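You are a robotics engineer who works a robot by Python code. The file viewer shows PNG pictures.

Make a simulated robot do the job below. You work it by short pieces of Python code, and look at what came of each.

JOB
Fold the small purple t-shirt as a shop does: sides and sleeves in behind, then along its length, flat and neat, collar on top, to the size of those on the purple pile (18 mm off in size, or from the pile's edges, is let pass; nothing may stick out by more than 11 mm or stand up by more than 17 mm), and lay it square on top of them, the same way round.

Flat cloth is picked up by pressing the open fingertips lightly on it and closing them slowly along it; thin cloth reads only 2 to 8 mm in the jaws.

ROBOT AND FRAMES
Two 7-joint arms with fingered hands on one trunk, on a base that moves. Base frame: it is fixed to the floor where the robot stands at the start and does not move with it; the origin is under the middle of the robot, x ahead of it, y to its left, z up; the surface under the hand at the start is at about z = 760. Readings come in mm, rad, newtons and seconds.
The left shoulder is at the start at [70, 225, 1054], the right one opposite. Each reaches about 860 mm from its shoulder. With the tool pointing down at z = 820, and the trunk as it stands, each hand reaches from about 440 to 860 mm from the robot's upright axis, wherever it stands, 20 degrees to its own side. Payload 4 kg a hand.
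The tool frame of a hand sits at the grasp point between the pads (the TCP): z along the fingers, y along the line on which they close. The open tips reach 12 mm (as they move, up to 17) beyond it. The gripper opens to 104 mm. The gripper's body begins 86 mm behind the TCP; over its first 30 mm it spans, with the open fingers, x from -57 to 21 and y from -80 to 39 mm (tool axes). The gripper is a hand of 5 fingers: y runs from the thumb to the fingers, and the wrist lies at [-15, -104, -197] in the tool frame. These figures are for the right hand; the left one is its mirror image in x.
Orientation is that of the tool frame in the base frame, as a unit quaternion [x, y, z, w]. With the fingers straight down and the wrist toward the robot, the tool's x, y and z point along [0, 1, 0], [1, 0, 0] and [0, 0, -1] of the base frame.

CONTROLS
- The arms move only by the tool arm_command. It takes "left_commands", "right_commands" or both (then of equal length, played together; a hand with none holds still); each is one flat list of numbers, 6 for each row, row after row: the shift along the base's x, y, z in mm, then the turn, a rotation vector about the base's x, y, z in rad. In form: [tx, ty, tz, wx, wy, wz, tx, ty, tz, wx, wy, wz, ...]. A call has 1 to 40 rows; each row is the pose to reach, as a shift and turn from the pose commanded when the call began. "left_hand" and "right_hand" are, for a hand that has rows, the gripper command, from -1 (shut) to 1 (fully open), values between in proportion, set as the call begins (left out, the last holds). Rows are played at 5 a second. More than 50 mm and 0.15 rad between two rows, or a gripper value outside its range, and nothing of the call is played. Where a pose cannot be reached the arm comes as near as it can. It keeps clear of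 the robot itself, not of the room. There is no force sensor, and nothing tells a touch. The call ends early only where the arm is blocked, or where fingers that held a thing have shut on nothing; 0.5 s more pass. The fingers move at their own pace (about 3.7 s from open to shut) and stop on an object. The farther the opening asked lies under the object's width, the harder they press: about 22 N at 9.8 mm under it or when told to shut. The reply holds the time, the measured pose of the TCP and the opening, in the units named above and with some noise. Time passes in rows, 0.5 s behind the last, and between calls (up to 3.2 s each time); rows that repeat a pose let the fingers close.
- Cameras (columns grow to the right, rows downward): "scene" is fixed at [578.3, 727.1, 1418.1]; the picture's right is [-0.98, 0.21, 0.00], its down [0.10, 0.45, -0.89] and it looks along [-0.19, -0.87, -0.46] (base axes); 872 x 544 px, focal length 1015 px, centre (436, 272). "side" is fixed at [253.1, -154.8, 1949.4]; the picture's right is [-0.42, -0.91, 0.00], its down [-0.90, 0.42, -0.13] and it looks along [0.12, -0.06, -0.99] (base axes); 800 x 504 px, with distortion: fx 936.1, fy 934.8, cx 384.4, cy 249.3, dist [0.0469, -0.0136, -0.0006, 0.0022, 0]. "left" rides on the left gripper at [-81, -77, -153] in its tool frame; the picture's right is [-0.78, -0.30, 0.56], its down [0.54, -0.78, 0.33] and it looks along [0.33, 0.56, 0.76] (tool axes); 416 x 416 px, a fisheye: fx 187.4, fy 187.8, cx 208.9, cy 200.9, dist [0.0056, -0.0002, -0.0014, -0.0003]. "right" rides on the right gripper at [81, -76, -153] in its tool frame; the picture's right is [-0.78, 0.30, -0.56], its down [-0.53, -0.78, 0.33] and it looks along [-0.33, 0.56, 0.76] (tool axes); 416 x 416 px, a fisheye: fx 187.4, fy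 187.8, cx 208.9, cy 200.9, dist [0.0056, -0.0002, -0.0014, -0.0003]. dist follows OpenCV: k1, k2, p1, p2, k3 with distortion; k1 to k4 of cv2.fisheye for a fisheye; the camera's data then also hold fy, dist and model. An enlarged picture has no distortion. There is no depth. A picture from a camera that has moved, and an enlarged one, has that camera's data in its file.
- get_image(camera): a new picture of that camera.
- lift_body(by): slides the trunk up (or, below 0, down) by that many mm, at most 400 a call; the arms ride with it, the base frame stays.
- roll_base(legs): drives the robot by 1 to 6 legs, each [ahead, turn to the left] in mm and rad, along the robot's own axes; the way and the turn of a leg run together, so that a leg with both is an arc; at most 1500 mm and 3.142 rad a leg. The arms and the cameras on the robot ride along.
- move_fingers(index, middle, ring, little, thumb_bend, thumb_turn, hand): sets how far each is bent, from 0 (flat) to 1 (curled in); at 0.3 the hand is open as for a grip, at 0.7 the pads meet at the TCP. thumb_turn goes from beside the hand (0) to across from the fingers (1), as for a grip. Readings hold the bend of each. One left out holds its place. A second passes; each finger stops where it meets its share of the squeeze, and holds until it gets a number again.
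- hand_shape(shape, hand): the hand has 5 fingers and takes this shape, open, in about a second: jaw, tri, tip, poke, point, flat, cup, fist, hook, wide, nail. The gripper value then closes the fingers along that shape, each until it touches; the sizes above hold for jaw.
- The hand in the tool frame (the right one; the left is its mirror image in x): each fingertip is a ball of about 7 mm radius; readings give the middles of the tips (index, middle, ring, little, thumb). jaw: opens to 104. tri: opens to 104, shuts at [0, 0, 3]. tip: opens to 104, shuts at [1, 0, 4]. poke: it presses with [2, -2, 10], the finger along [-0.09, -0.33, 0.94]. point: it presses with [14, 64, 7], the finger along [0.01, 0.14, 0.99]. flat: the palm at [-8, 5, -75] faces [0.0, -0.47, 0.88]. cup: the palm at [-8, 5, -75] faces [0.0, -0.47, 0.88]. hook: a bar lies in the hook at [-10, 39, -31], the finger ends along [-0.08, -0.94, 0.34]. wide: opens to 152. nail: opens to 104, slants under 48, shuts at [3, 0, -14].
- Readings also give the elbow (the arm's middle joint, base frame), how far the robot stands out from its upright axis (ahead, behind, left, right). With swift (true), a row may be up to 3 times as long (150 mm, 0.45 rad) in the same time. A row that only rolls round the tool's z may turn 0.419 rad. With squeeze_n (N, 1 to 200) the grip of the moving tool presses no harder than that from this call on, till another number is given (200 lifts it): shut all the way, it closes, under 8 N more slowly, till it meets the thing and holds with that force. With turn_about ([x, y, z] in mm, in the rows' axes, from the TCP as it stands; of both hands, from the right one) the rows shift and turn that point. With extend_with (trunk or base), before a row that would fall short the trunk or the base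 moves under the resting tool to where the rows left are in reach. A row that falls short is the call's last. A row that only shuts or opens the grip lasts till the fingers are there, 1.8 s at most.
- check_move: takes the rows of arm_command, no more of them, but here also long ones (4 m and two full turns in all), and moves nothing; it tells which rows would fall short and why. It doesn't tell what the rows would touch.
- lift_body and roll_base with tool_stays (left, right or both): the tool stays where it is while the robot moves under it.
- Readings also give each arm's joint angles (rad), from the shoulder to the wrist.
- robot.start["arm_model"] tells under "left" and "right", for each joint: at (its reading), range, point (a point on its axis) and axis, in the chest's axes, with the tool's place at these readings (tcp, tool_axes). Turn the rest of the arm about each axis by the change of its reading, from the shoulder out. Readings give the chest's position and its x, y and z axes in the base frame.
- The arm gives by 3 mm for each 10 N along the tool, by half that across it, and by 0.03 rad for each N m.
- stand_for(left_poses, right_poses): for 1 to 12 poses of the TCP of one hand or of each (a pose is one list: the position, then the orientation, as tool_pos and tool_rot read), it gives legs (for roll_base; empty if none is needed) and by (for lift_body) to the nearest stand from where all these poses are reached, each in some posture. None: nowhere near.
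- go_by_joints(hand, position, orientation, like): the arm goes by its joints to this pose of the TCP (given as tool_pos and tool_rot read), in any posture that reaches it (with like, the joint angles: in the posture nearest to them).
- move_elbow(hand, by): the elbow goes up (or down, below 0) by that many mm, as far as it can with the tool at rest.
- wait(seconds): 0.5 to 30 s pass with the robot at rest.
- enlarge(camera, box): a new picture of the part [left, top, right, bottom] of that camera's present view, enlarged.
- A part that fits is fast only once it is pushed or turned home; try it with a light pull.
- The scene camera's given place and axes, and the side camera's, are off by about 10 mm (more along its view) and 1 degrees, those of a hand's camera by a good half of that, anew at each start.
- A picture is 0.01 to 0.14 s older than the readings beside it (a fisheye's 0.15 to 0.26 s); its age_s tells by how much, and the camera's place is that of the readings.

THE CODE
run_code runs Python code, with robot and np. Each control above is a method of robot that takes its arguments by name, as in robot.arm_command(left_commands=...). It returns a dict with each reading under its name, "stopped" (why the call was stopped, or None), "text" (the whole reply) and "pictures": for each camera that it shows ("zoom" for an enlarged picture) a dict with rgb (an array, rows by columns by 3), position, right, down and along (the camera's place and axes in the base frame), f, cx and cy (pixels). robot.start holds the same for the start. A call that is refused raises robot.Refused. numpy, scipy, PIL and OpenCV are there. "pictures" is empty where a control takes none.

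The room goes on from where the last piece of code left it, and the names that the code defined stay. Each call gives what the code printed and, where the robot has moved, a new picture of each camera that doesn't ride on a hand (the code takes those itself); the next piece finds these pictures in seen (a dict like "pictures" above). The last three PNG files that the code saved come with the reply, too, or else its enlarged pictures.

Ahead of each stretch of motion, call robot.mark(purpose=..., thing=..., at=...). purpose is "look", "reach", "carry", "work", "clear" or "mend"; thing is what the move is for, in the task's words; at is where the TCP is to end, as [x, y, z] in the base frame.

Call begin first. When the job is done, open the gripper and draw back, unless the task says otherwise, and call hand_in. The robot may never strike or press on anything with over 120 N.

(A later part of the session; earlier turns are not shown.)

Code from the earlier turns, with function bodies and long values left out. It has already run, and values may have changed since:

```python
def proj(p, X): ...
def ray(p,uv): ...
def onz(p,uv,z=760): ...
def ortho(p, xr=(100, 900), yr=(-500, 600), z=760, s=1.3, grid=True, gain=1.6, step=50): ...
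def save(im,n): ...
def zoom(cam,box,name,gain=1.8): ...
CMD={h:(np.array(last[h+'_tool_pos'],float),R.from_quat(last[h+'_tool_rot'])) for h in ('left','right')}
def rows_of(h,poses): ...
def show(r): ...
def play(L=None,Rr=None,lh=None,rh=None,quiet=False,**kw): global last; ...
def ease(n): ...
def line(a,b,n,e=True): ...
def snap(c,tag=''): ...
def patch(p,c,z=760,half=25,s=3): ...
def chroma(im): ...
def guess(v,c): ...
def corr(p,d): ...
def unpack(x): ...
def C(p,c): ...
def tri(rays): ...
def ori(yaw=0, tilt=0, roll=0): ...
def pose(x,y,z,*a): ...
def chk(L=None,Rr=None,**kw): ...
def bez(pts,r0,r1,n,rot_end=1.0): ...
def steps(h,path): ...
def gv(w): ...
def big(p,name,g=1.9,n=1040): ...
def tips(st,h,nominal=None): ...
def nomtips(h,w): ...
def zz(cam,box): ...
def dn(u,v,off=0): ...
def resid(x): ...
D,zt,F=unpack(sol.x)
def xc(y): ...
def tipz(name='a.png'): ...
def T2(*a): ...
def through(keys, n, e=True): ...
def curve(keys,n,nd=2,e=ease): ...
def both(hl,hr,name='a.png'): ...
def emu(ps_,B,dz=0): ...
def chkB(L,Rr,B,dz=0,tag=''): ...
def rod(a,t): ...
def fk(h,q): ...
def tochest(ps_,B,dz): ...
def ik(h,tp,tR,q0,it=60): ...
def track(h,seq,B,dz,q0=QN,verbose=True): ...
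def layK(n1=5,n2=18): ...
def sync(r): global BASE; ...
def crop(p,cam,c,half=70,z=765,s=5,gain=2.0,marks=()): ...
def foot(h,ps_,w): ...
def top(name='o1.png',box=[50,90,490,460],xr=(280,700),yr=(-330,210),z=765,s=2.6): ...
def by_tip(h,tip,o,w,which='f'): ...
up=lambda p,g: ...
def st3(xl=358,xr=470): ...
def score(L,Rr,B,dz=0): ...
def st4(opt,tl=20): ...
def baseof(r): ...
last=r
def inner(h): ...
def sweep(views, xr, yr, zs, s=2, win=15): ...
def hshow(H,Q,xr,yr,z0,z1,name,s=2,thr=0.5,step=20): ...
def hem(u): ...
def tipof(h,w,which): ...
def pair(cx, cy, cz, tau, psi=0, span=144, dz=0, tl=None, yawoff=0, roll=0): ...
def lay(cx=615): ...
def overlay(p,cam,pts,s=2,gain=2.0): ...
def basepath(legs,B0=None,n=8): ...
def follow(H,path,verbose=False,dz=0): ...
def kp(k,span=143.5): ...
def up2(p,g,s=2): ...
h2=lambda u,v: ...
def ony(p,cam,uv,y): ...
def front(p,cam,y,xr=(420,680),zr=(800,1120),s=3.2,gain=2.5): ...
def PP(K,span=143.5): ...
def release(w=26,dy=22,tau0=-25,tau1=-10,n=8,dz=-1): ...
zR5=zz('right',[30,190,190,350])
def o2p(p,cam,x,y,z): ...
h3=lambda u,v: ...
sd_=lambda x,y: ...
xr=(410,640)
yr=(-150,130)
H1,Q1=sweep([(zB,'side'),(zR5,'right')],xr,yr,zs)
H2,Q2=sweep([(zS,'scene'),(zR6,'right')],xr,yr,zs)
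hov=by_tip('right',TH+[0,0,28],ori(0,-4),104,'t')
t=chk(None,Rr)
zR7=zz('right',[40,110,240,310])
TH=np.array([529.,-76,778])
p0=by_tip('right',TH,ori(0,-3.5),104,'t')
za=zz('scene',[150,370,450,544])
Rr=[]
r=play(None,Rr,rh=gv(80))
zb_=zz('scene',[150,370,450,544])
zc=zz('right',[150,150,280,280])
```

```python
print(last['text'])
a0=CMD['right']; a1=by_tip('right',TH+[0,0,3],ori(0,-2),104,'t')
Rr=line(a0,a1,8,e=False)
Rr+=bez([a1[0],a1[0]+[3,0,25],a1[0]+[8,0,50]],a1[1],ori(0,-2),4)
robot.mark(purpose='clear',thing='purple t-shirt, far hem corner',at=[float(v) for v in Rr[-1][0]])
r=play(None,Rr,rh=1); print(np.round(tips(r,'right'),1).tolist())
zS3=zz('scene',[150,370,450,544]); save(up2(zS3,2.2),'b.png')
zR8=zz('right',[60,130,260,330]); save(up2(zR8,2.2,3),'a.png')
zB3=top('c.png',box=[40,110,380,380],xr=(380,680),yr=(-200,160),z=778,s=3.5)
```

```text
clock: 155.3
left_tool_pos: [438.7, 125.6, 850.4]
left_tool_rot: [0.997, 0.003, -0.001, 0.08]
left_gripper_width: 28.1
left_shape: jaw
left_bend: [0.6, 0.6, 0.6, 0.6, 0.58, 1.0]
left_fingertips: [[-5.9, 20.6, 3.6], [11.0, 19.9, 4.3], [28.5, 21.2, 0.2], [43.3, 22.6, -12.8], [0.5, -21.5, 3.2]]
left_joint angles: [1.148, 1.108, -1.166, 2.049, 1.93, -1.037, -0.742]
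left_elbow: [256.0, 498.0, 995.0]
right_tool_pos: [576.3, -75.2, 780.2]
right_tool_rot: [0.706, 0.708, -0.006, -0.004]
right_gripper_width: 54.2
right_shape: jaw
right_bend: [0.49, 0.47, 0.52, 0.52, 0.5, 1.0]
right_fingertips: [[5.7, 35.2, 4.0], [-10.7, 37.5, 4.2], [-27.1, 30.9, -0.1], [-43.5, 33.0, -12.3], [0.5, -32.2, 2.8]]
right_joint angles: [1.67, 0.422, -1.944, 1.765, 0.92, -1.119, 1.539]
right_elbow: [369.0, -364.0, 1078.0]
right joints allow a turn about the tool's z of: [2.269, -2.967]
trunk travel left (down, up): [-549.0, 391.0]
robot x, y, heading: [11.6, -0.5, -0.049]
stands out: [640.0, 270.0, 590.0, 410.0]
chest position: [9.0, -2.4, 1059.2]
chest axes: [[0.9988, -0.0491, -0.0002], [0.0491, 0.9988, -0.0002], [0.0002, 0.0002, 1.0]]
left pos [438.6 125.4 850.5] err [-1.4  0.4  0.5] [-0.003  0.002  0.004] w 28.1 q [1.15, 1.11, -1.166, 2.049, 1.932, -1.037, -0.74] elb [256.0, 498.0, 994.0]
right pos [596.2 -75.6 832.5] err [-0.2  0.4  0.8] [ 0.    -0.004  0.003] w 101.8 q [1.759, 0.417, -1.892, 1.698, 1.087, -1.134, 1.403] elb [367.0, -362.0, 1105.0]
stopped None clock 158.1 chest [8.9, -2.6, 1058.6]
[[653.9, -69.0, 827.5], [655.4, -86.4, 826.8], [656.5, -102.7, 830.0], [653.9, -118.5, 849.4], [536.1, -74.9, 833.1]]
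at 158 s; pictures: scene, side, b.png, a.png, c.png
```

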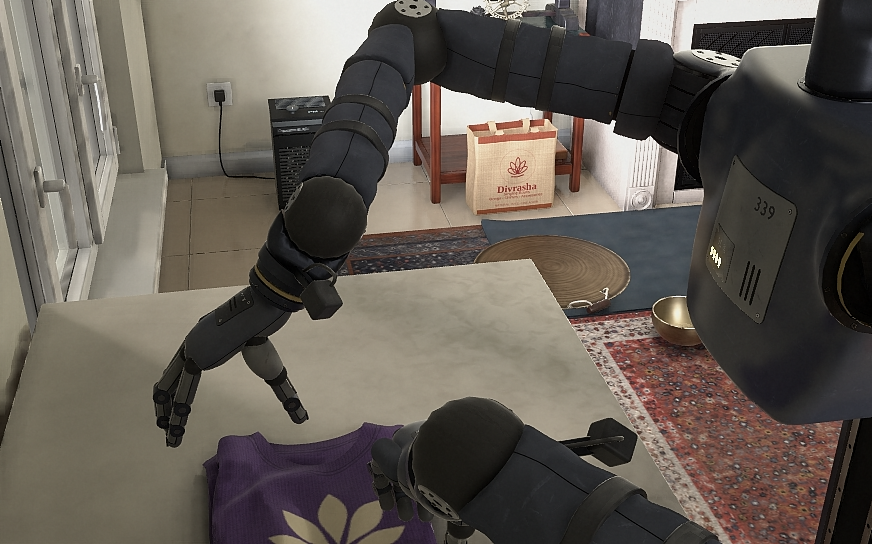

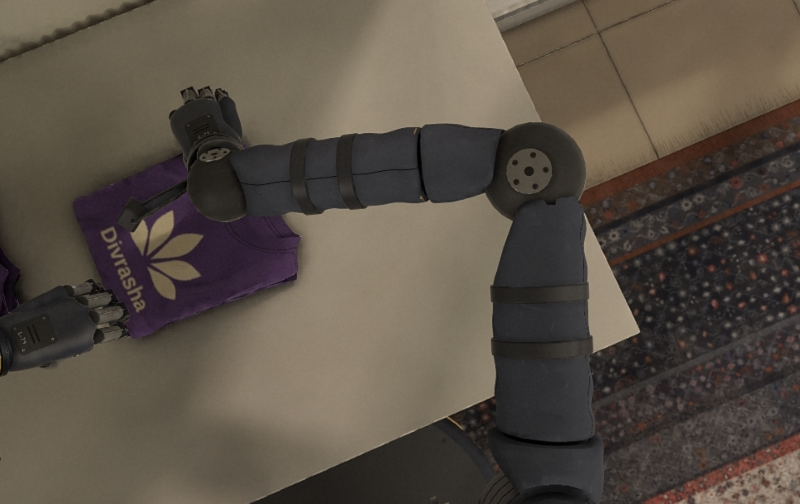

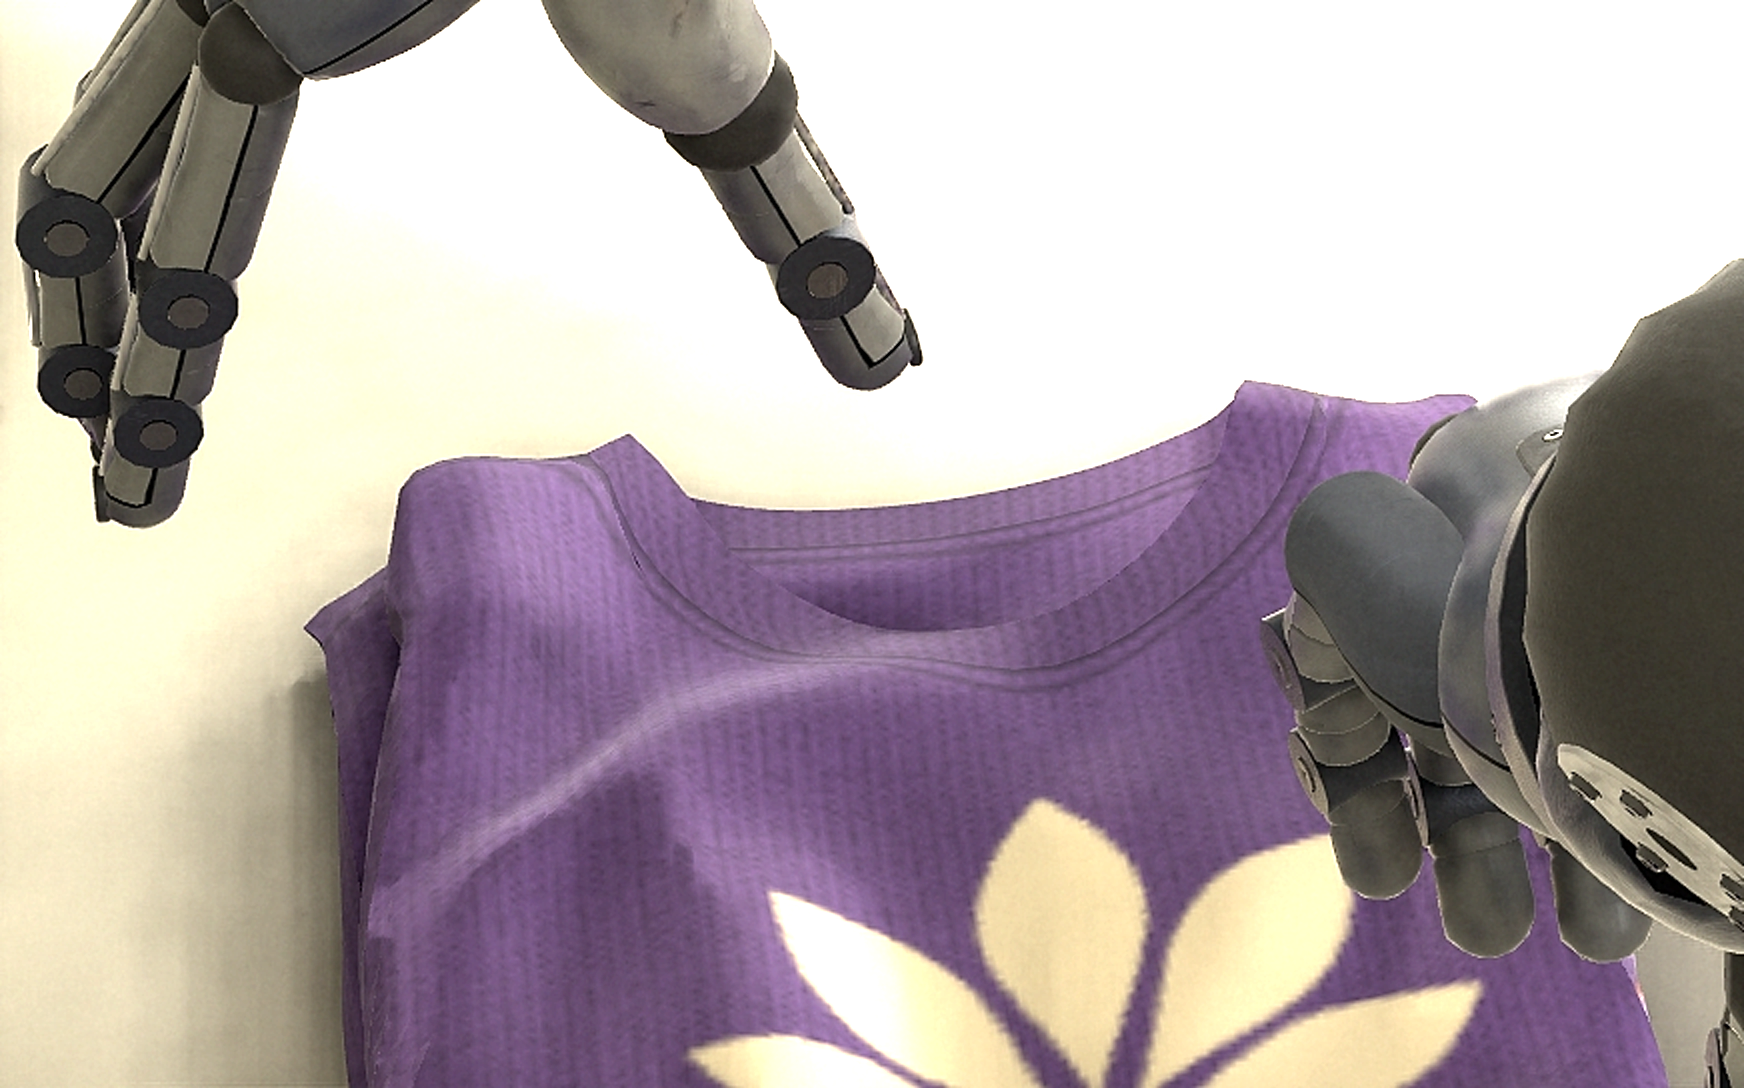

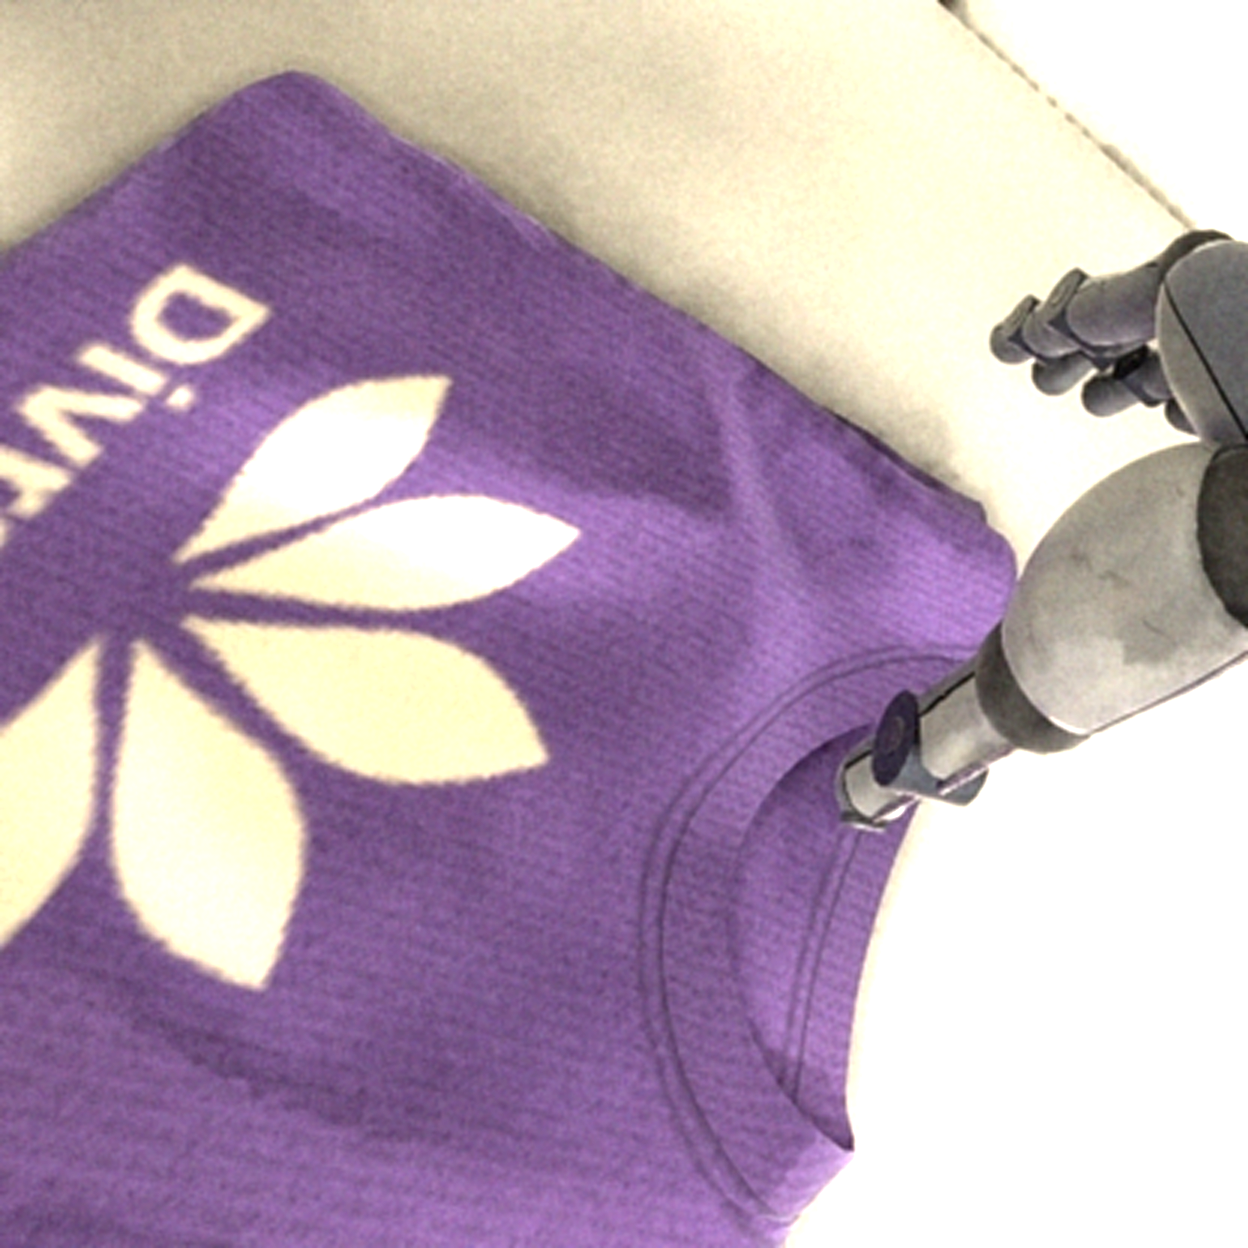

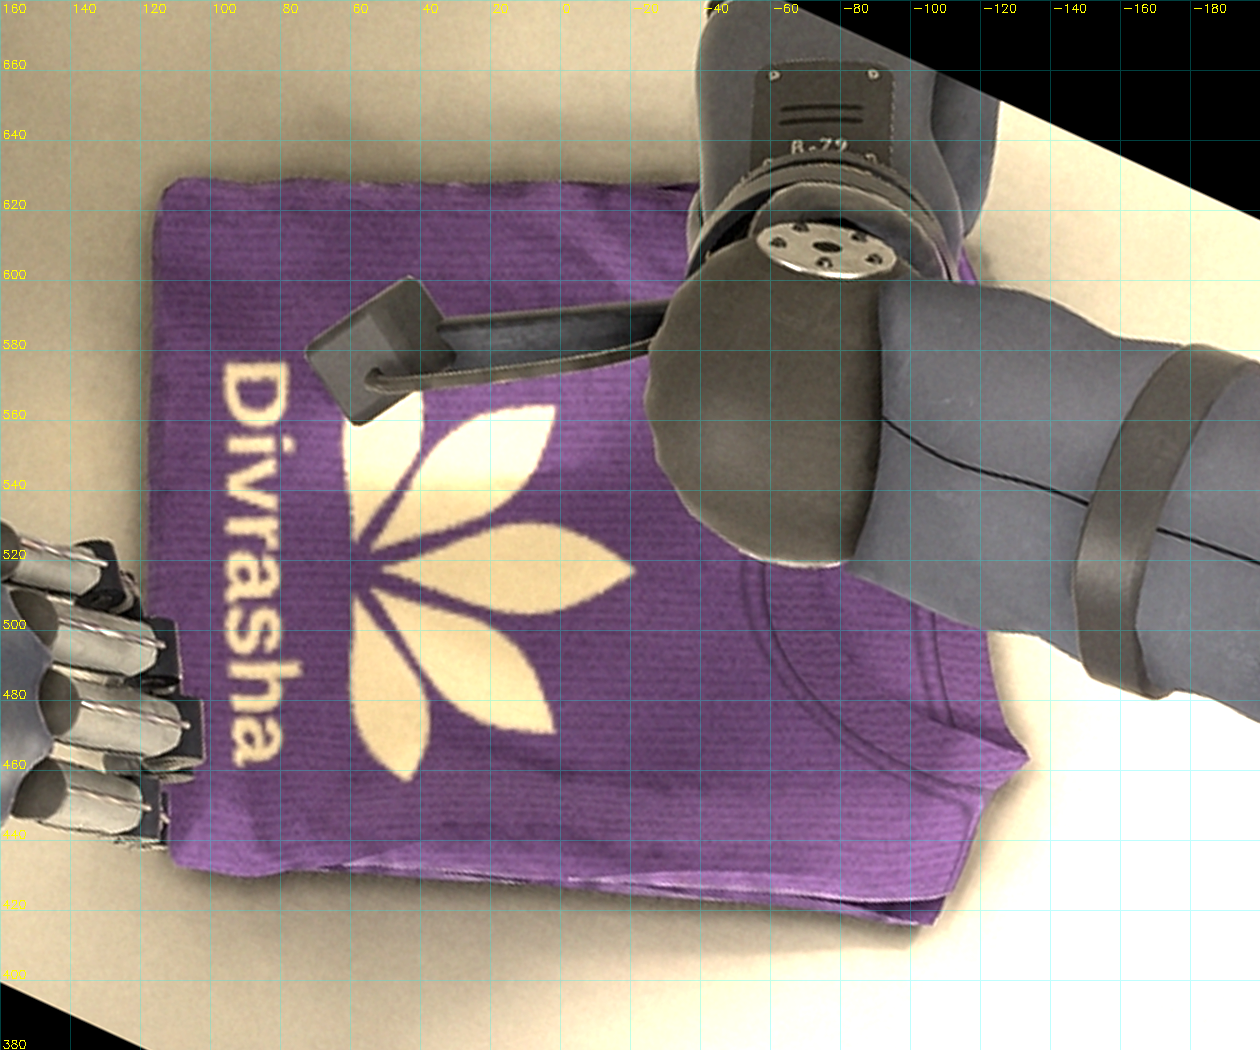

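```python
xr=(410,640); yr=(-150,130); zs=np.arange(762,812,1.0)
zR9=zz('right',[110,150,250,290])
H1,Q1=sweep([(zS3,'scene'),(zB3,'side')],xr,yr,zs); hshow(H1,Q1,xr,yr,765,805,'h1.png',thr=0.4)
H2,Q2=sweep([(zS3,'scene'),(zR8,'right')],xr,yr,zs); hshow(H2,Q2,xr,yr,765,805,'h2.png',thr=0.4)
H3,Q3=sweep([(zR7,'right'),(zR5,'right')],xr,yr,zs); hshow(H3,Q3,xr,yr,765,805,'h3.png',thr=0.4)
print(D)
```

```text
{'side': array([ 0.2090523 ,  1.99555153, -9.10261654,  0.00845325, -0.00063609,
       -0.00000002]), 'scene': array([-5.4944809 ,  4.54433453, -2.17174887, -0.01516393,  0.00788883,
        0.00228742]), 'left': array([-2.67138199,  0.68697706, 12.30605721, -0.00061014,  0.0033471 ,
       -0.00115031]), 'right': array([ 5.59492212,  1.46246248, -5.39711208,  0.00027357,  0.00688087,
        0.00261605])}
at 158 s; pictures: h1.png, h2.png, h3.png
```

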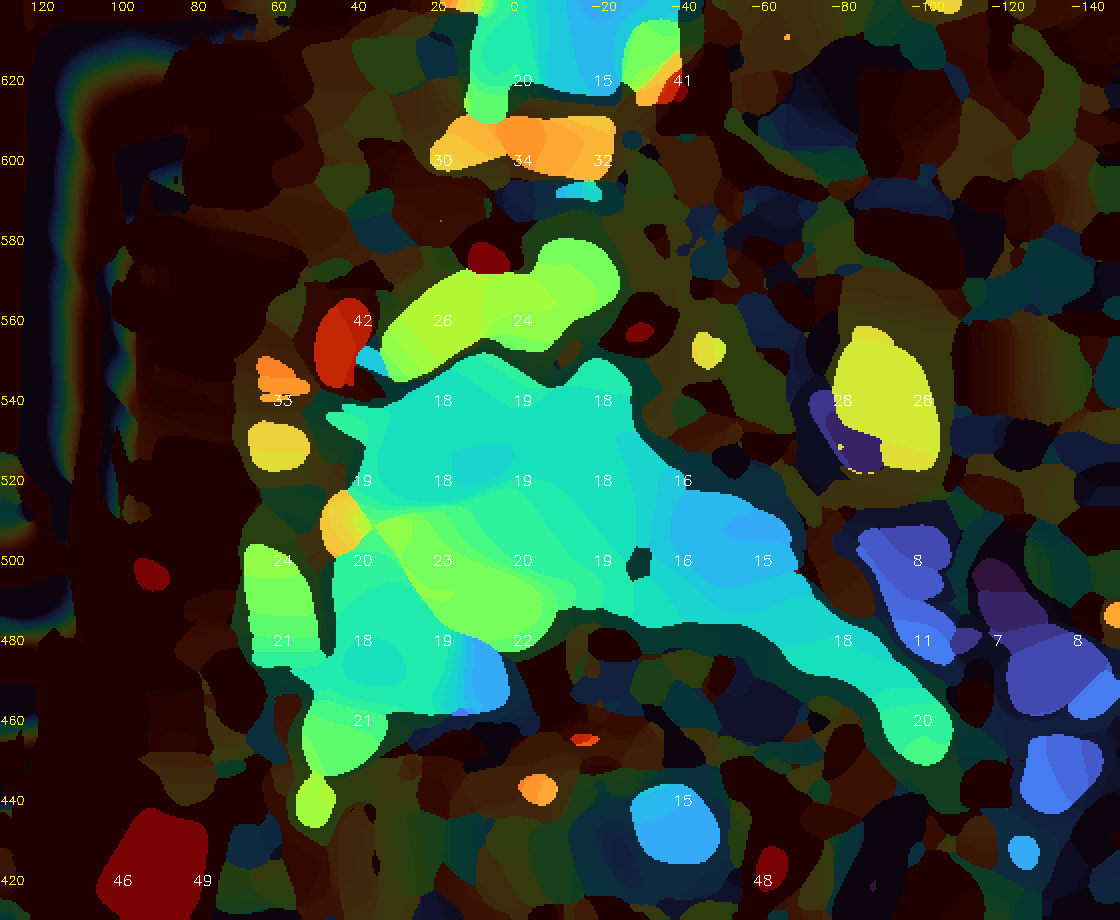

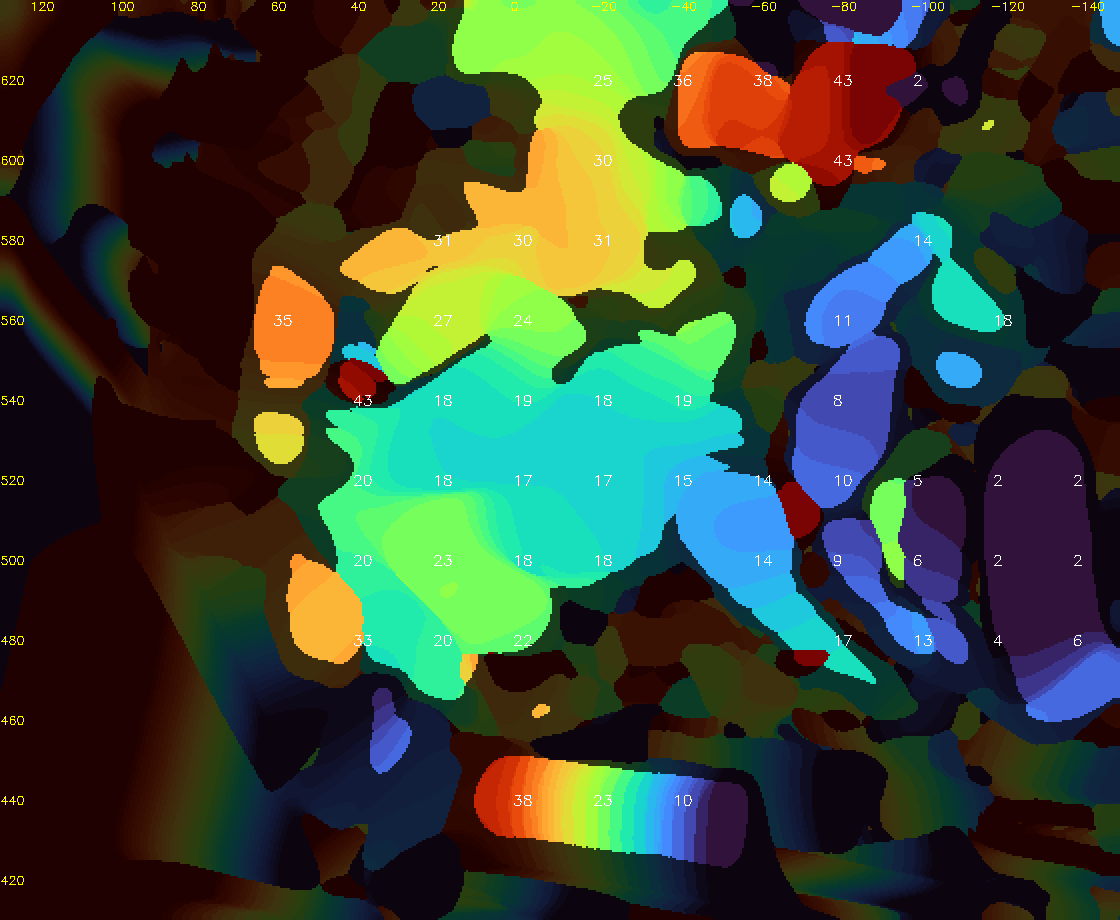

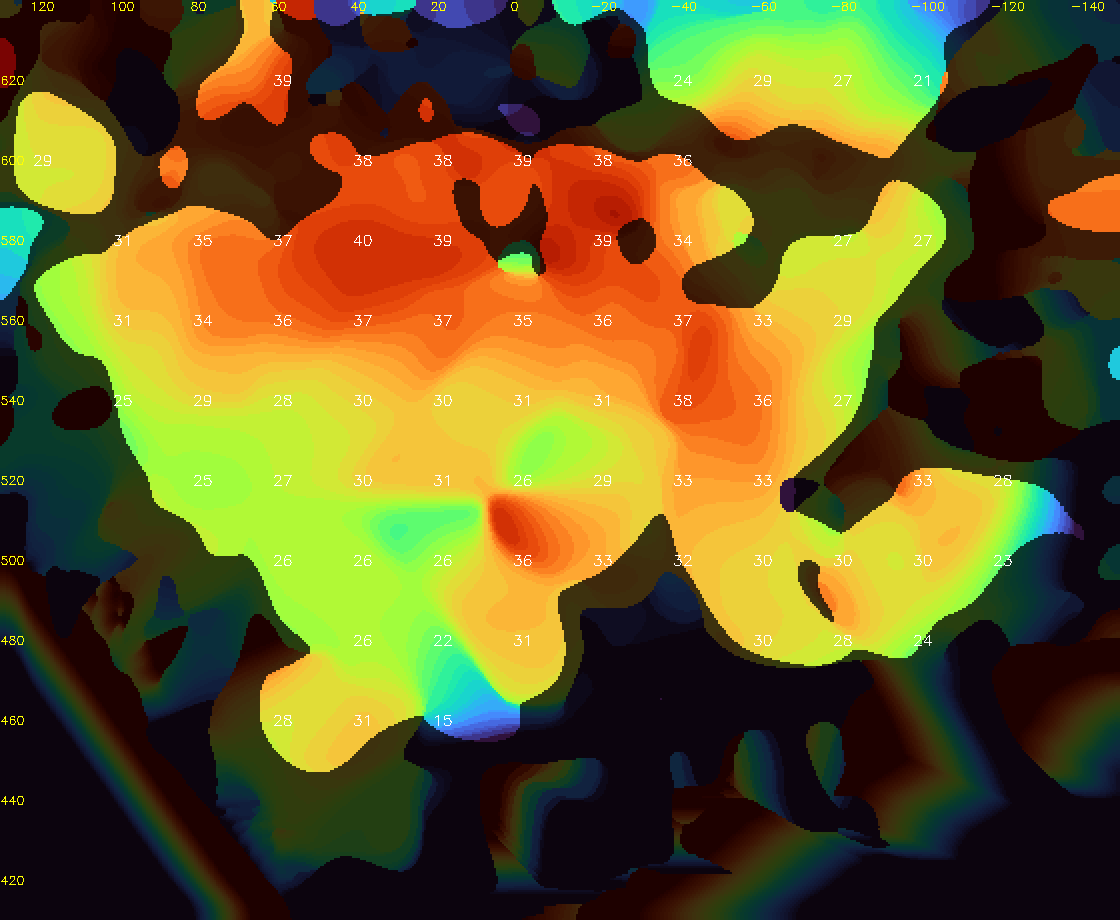

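```python
robot.mark(purpose='work',thing='purple t-shirt: press the far side flat',at=[595,-60,790])
r=robot.hand_shape(shape='flat',hand='right'); last=r
print(r['right_fingertips'],r['right_bend'],r['right_tool_pos'])
z_=zz('scene',[110,270,380,480]); save(up2(z_,2.2),'b.png')
```

```text
[[11.1, 95.0, -22.2], [-11.4, 103.4, -15.3], [-31.9, 92.3, -18.7], [-52.8, 72.3, -31.4], [47.0, 52.9, -45.7]] [0.0, 0.03, 0.06, 0.05, 0.33, 0.08] [596.3, -75.5, 832.1]
at 159 s; pictures: scene, side, b.png
```

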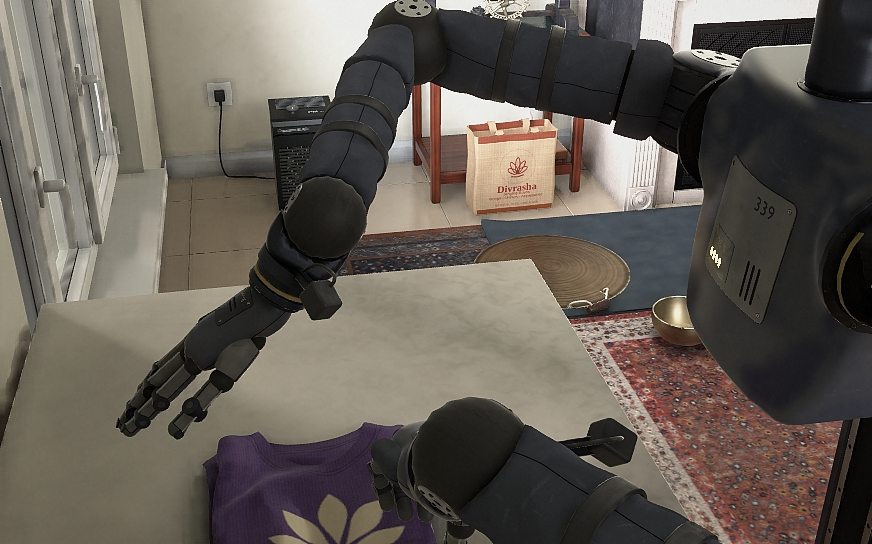

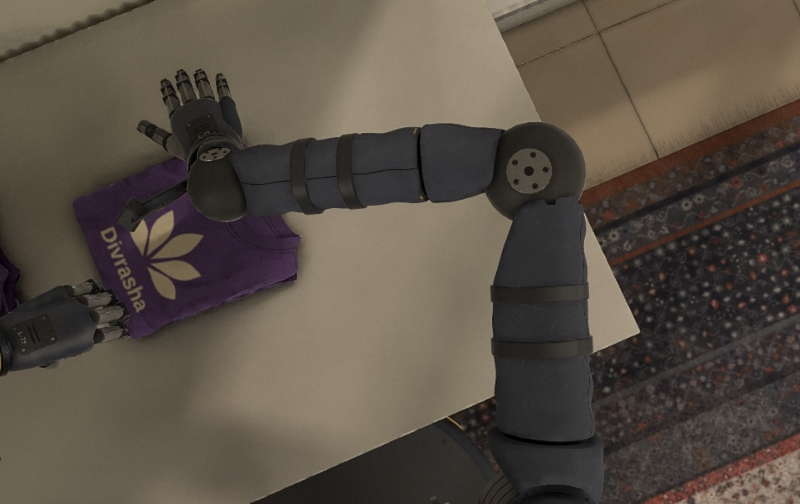

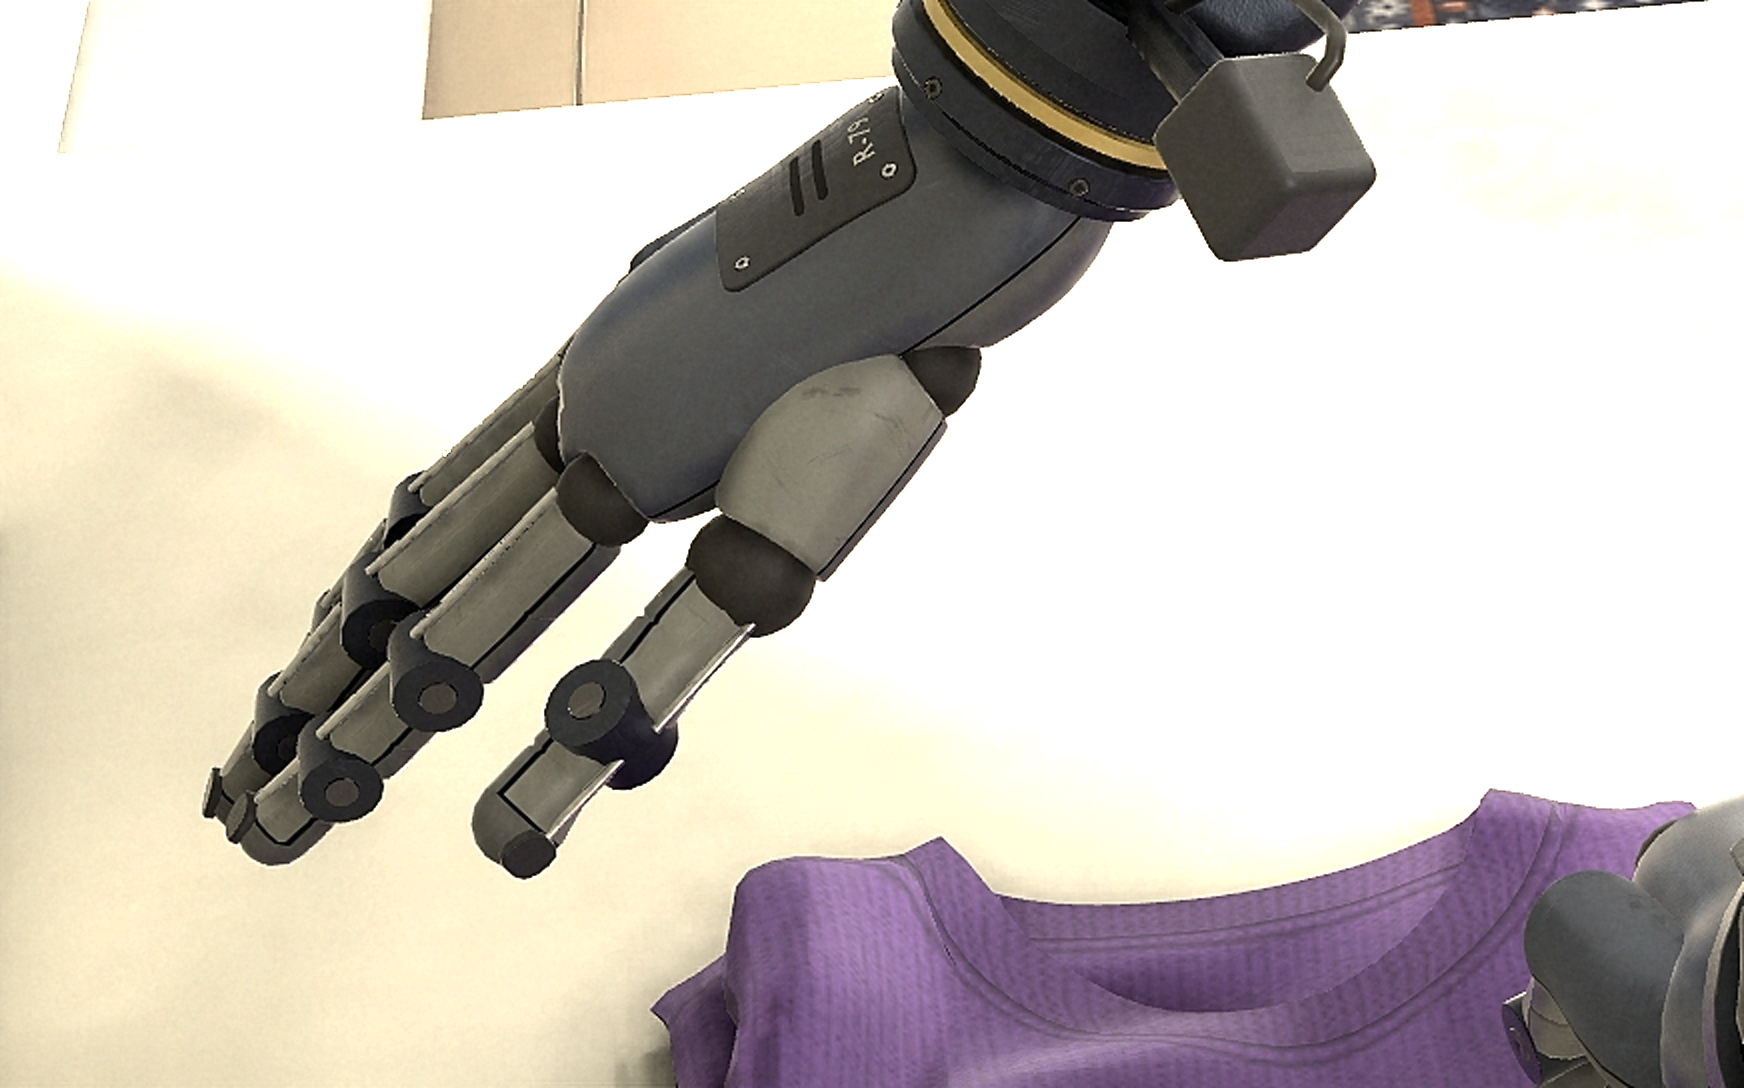

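```python
FT=np.array(last['right_fingertips'],float)
def flatp(tip,yaw=40,tilt=26,h='right',k=2):
    o=ori(yaw,tilt); t=FT[k].copy()
    if h=='left': t[0]*=-1
    return (np.array(tip,float)-o.apply(t),o)
p=flatp([609,-72,775]); print(np.round(p[0]),np.round(p[0]+p[1].apply(FT),1).tolist(),'cam',np.round(p[0]+p[1].apply([81,-76,-153])),'wrist',np.round(p[0]+p[1].apply([-15,-104,-197])))
hv=flatp([609,-72,822])
Rr=line(CMD['right'],hv,8)+line(hv,p,5)+[p]
print(steps('right',Rr)); t=chk(None,Rr)
if t.startswith('every'):
    r=play(None,Rr); print(np.round(tips(r,'right'),1).tolist(),r['right_bend'])
    za=zz('scene',[150,370,450,544])
    r=play(None,line(p,flatp([609,-60,835]),1)[:0]+bez([p[0],p[0]+[0,0,45],flatp([617,-30,835])[0]],p[1],p[1],5))
    zb_=zz('scene',[150,370,450,544]); save(np.vstack([up2(za,2.2)[200:1000],up2(zb_,2.2)[200:1000]]),'b.png')
```

```text
[531. -96. 718.] [[582.0, -38.5, 779.3], [604.6, -48.9, 776.8], [609.0, -72.0, 775.0], [604.4, -103.1, 777.6], [522.1, -41.9, 782.0]] cam [ 375. -121.  822.] wrist [ 403. -223.  849.]
(np.float64(15.1), 0.134)
every row is in reach
right fingertips at the last pose, as now bent (base frame): [[582.0, -39.0, 779.0], [604.0, -49.0, 777.0], [609.0, -72.0, 774.0], [604.0, -104.0, 778.0], [522.0, -42.0, 782.0]]
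left pos [438.6 125.2 850.7] err [-1.4  0.2  0.7] [-0.003  0.002  0.004] w 28.1 q [1.15, 1.108, -1.166, 2.049, 1.932, -1.038, -0.74] elb [256.0, 498.0, 994.0]
right pos [531.2 -95.5 718.5] err [-0.   0.1  0.8] [0.003 0.001 0.   ] w 0.0 q [1.22, 0.85, -1.829, 1.941, -0.133, -0.422, 1.468] elb [272.0, -476.0, 969.0]
stopped None clock 162.3 chest [8.8, -2.6, 1058.5]
[[582.0, -38.3, 781.2], [605.1, -48.1, 782.8], [611.6, -71.0, 783.1], [604.8, -104.3, 778.5], [528.4, -45.1, 785.8]] [0.0, 0.0, 0.0, 0.05, 0.32, 0.0]
left pos [438.8 125.5 850.5] err [-1.2  0.5  0.5] [-0.003  0.002  0.006] w 28.1 q [1.148, 1.108, -1.166, 2.047, 1.93, -1.037, -0.74] elb [256.1, 498.0, 995.0]
right pos [539.5 -53.4 777.8] err [0.3 0.2 0.1] [-0.001 -0.002  0.001] w 0.0 q [1.419, 0.752, -1.89, 2.009, 0.075, -0.548, 1.431] elb [307.0, -454.0, 1010.0]
stopped None clock 164.1 chest [9.0, -2.2, 1059.5]
at 164 s; pictures: scene, side, b.png
```

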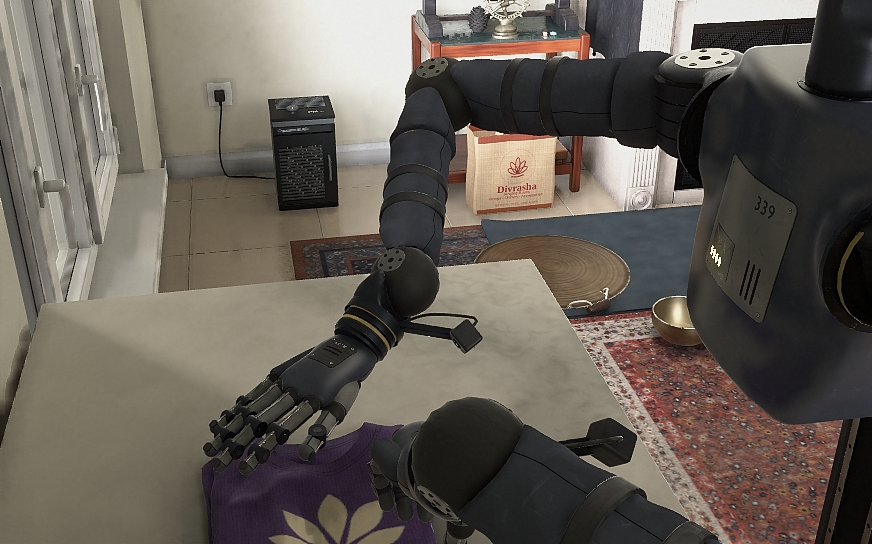

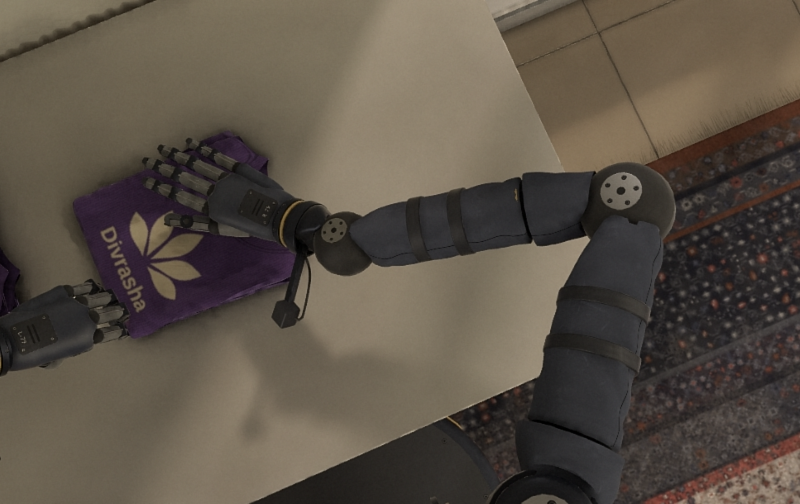

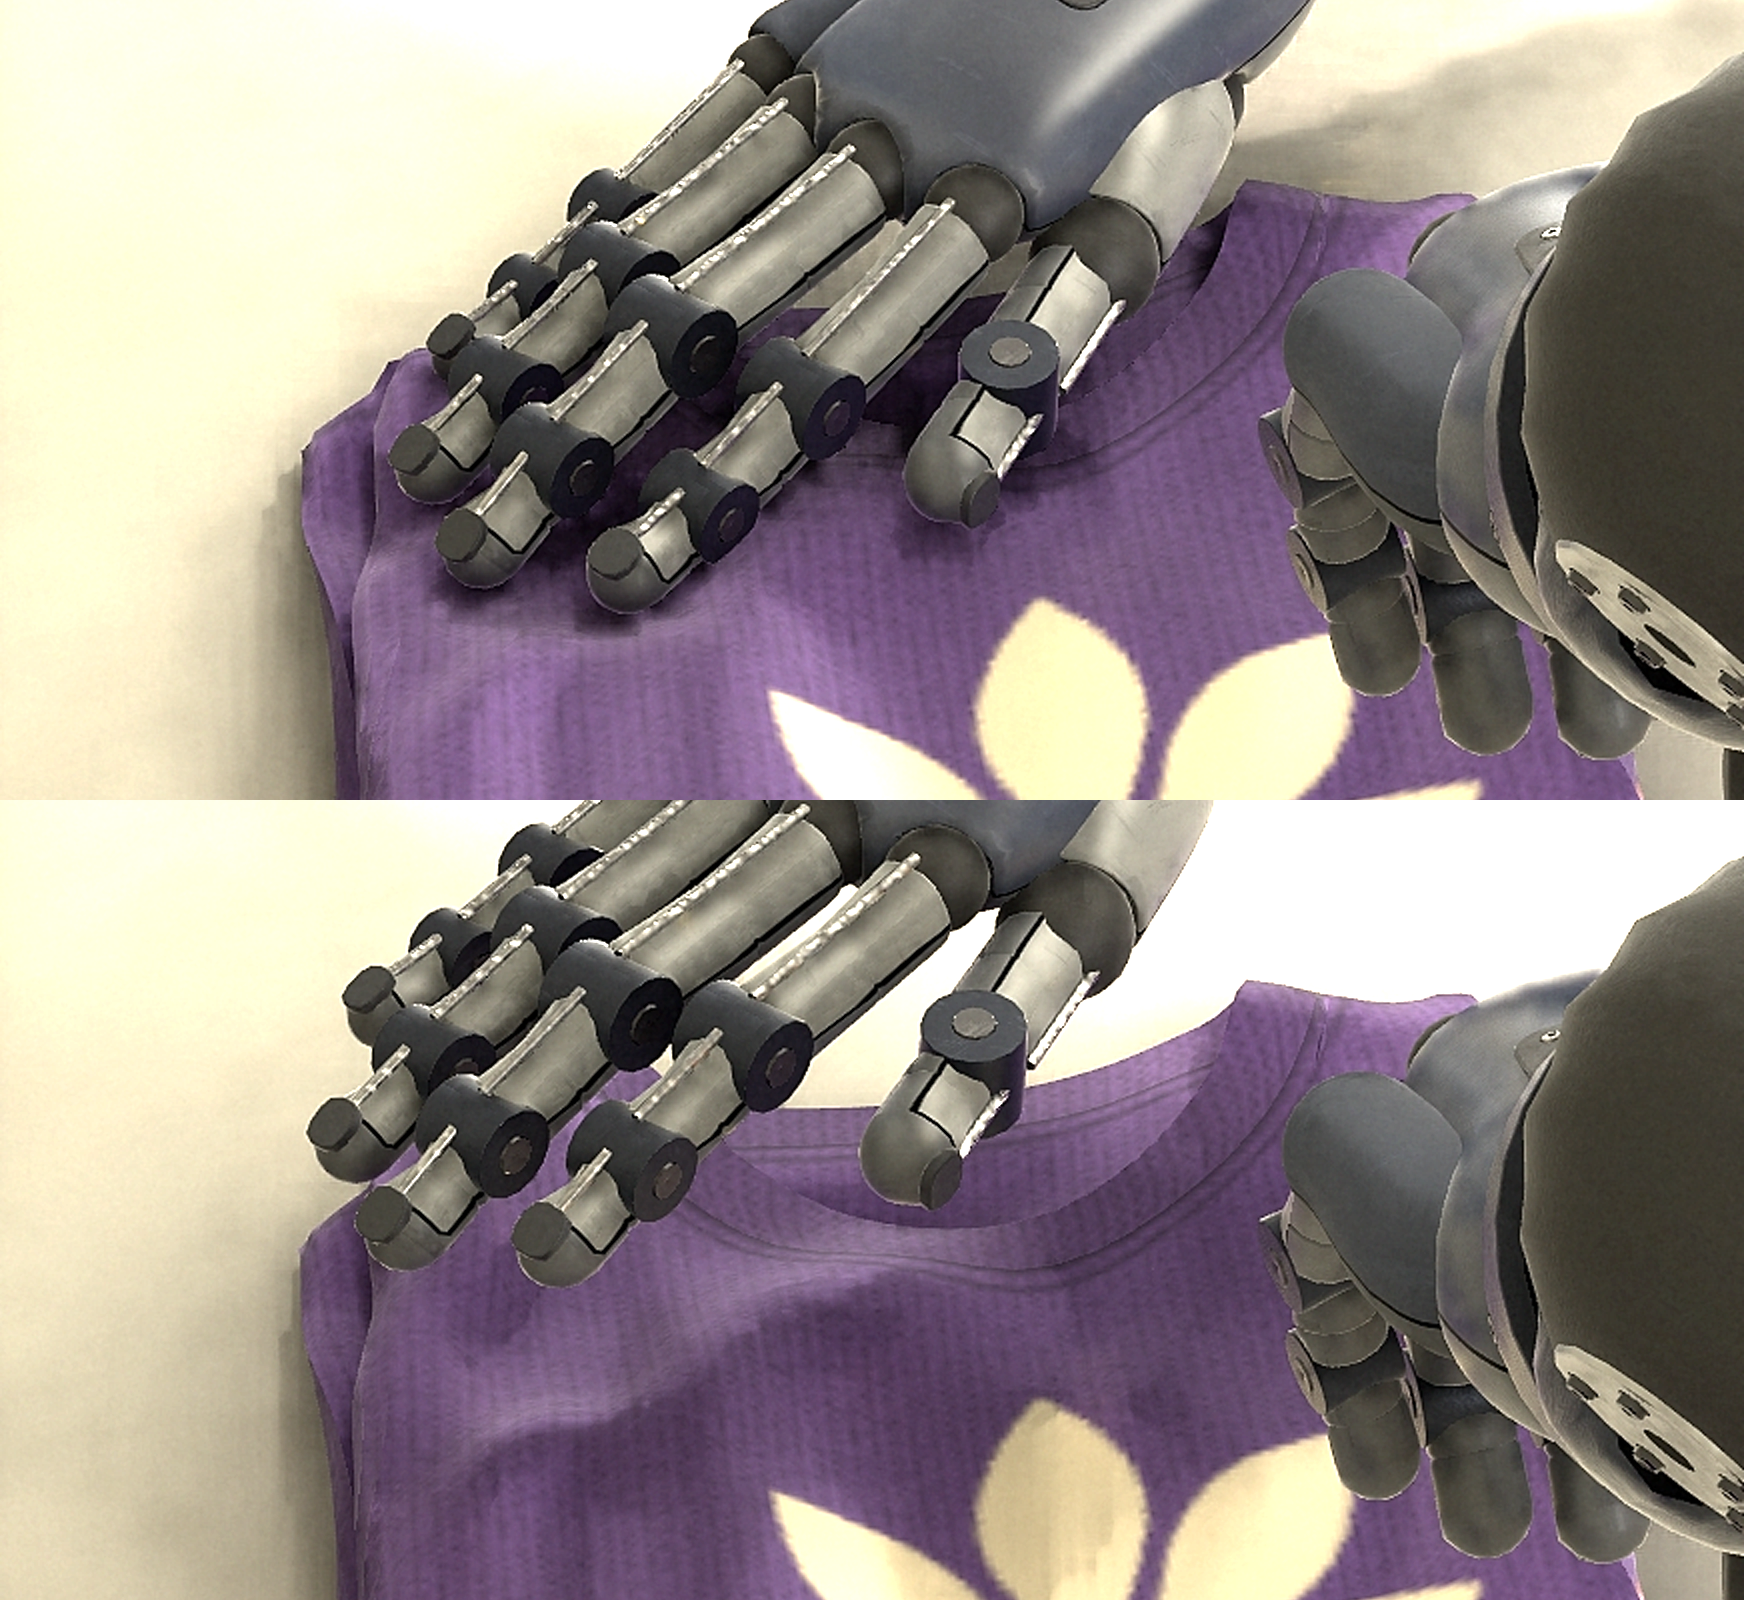

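```python
Rr=[]
for k,(x,y) in enumerate([(613,-8),(613,58)]):
    p=flatp([x,y,771]); prev=Rr[-1] if Rr else CMD['right']
    if k==0: Rr+=bez([prev[0],p[0]+[0,0,55],p[0]],prev[1],p[1],6)+[p]
    else: Rr+=bez([prev[0],prev[0]+[0,0,62],p[0]+[0,0,62],p[0]],prev[1],p[1],11)+[p]
e=flatp([628,80,850],yaw=50)
Rr+=bez([p[0],p[0]+[0,0,60],e[0]],p[1],e[1],6)
print(np.round([q[0] for q in Rr]).tolist(),steps('right',Rr)); t=chk(None,Rr)
if t.startswith('every'):
    r=play(None,Rr)
    zS4=zz('scene',[150,370,450,544]); save(up2(zS4,2.2),'b.png')
    zB4=top('c.png',box=[40,110,380,380],xr=(380,680),yr=(-200,160),z=778,s=3.5)
    hr=snap('right','pat'); hl=snap('left','pat'); both(hl,hr,'a.png')
```

```text
[[538.0, -47.0, 773.0], [537.0, -40.0, 763.0], [536.0, -35.0, 749.0], [535.0, -33.0, 735.0], [535.0, -32.0, 722.0], [535.0, -32.0, 714.0], [535.0, -32.0, 714.0], [535.0, -31.0, 721.0], [535.0, -30.0, 730.0], [535.0, -26.0, 741.0], [535.0, -18.0, 752.0], [535.0, -6.0, 759.0], [535.0, 9.0, 759.0], [535.0, 21.0, 752.0], [535.0, 29.0, 741.0], [535.0, 33.0, 730.0], [535.0, 34.0, 721.0], [535.0, 34.0, 714.0], [535.0, 34.0, 714.0], [535.0, 34.0, 724.0], [536.0, 35.0, 738.0], [539.0, 36.0, 756.0], [543.0, 38.0, 773.0], [549.0, 41.0, 785.0], [556.0, 43.0, 793.0]] (np.float64(17.6), 0.036)
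every row is in reach
right fingertips at the last pose, as now bent (base frame): [[595.0, 109.0, 858.0], [620.0, 102.0, 857.0], [630.0, 82.0, 857.0], [631.0, 47.0, 856.0], [544.0, 93.0, 860.0]]
left pos [438.7 125.2 850.6] err [-1.3  0.2  0.6] [-0.003  0.002  0.006] w 28.1 q [1.148, 1.108, -1.166, 2.047, 1.93, -1.035, -0.742] elb [256.1, 498.0, 995.0]
right pos [555.7  42.9 791.9] err [ 0.2 -0.3 -0.8] [ 0.002 -0.005 -0.001] w 95.9 q [1.503, 0.482, -1.92, 1.817, 0.197, -0.431, 1.398] elb [361.0, -381.0, 1028.0]
stopped None clock 170.1 chest [8.9, -2.6, 1059.8]
at 170 s; pictures: scene, side, b.png, c.png, a.png
```

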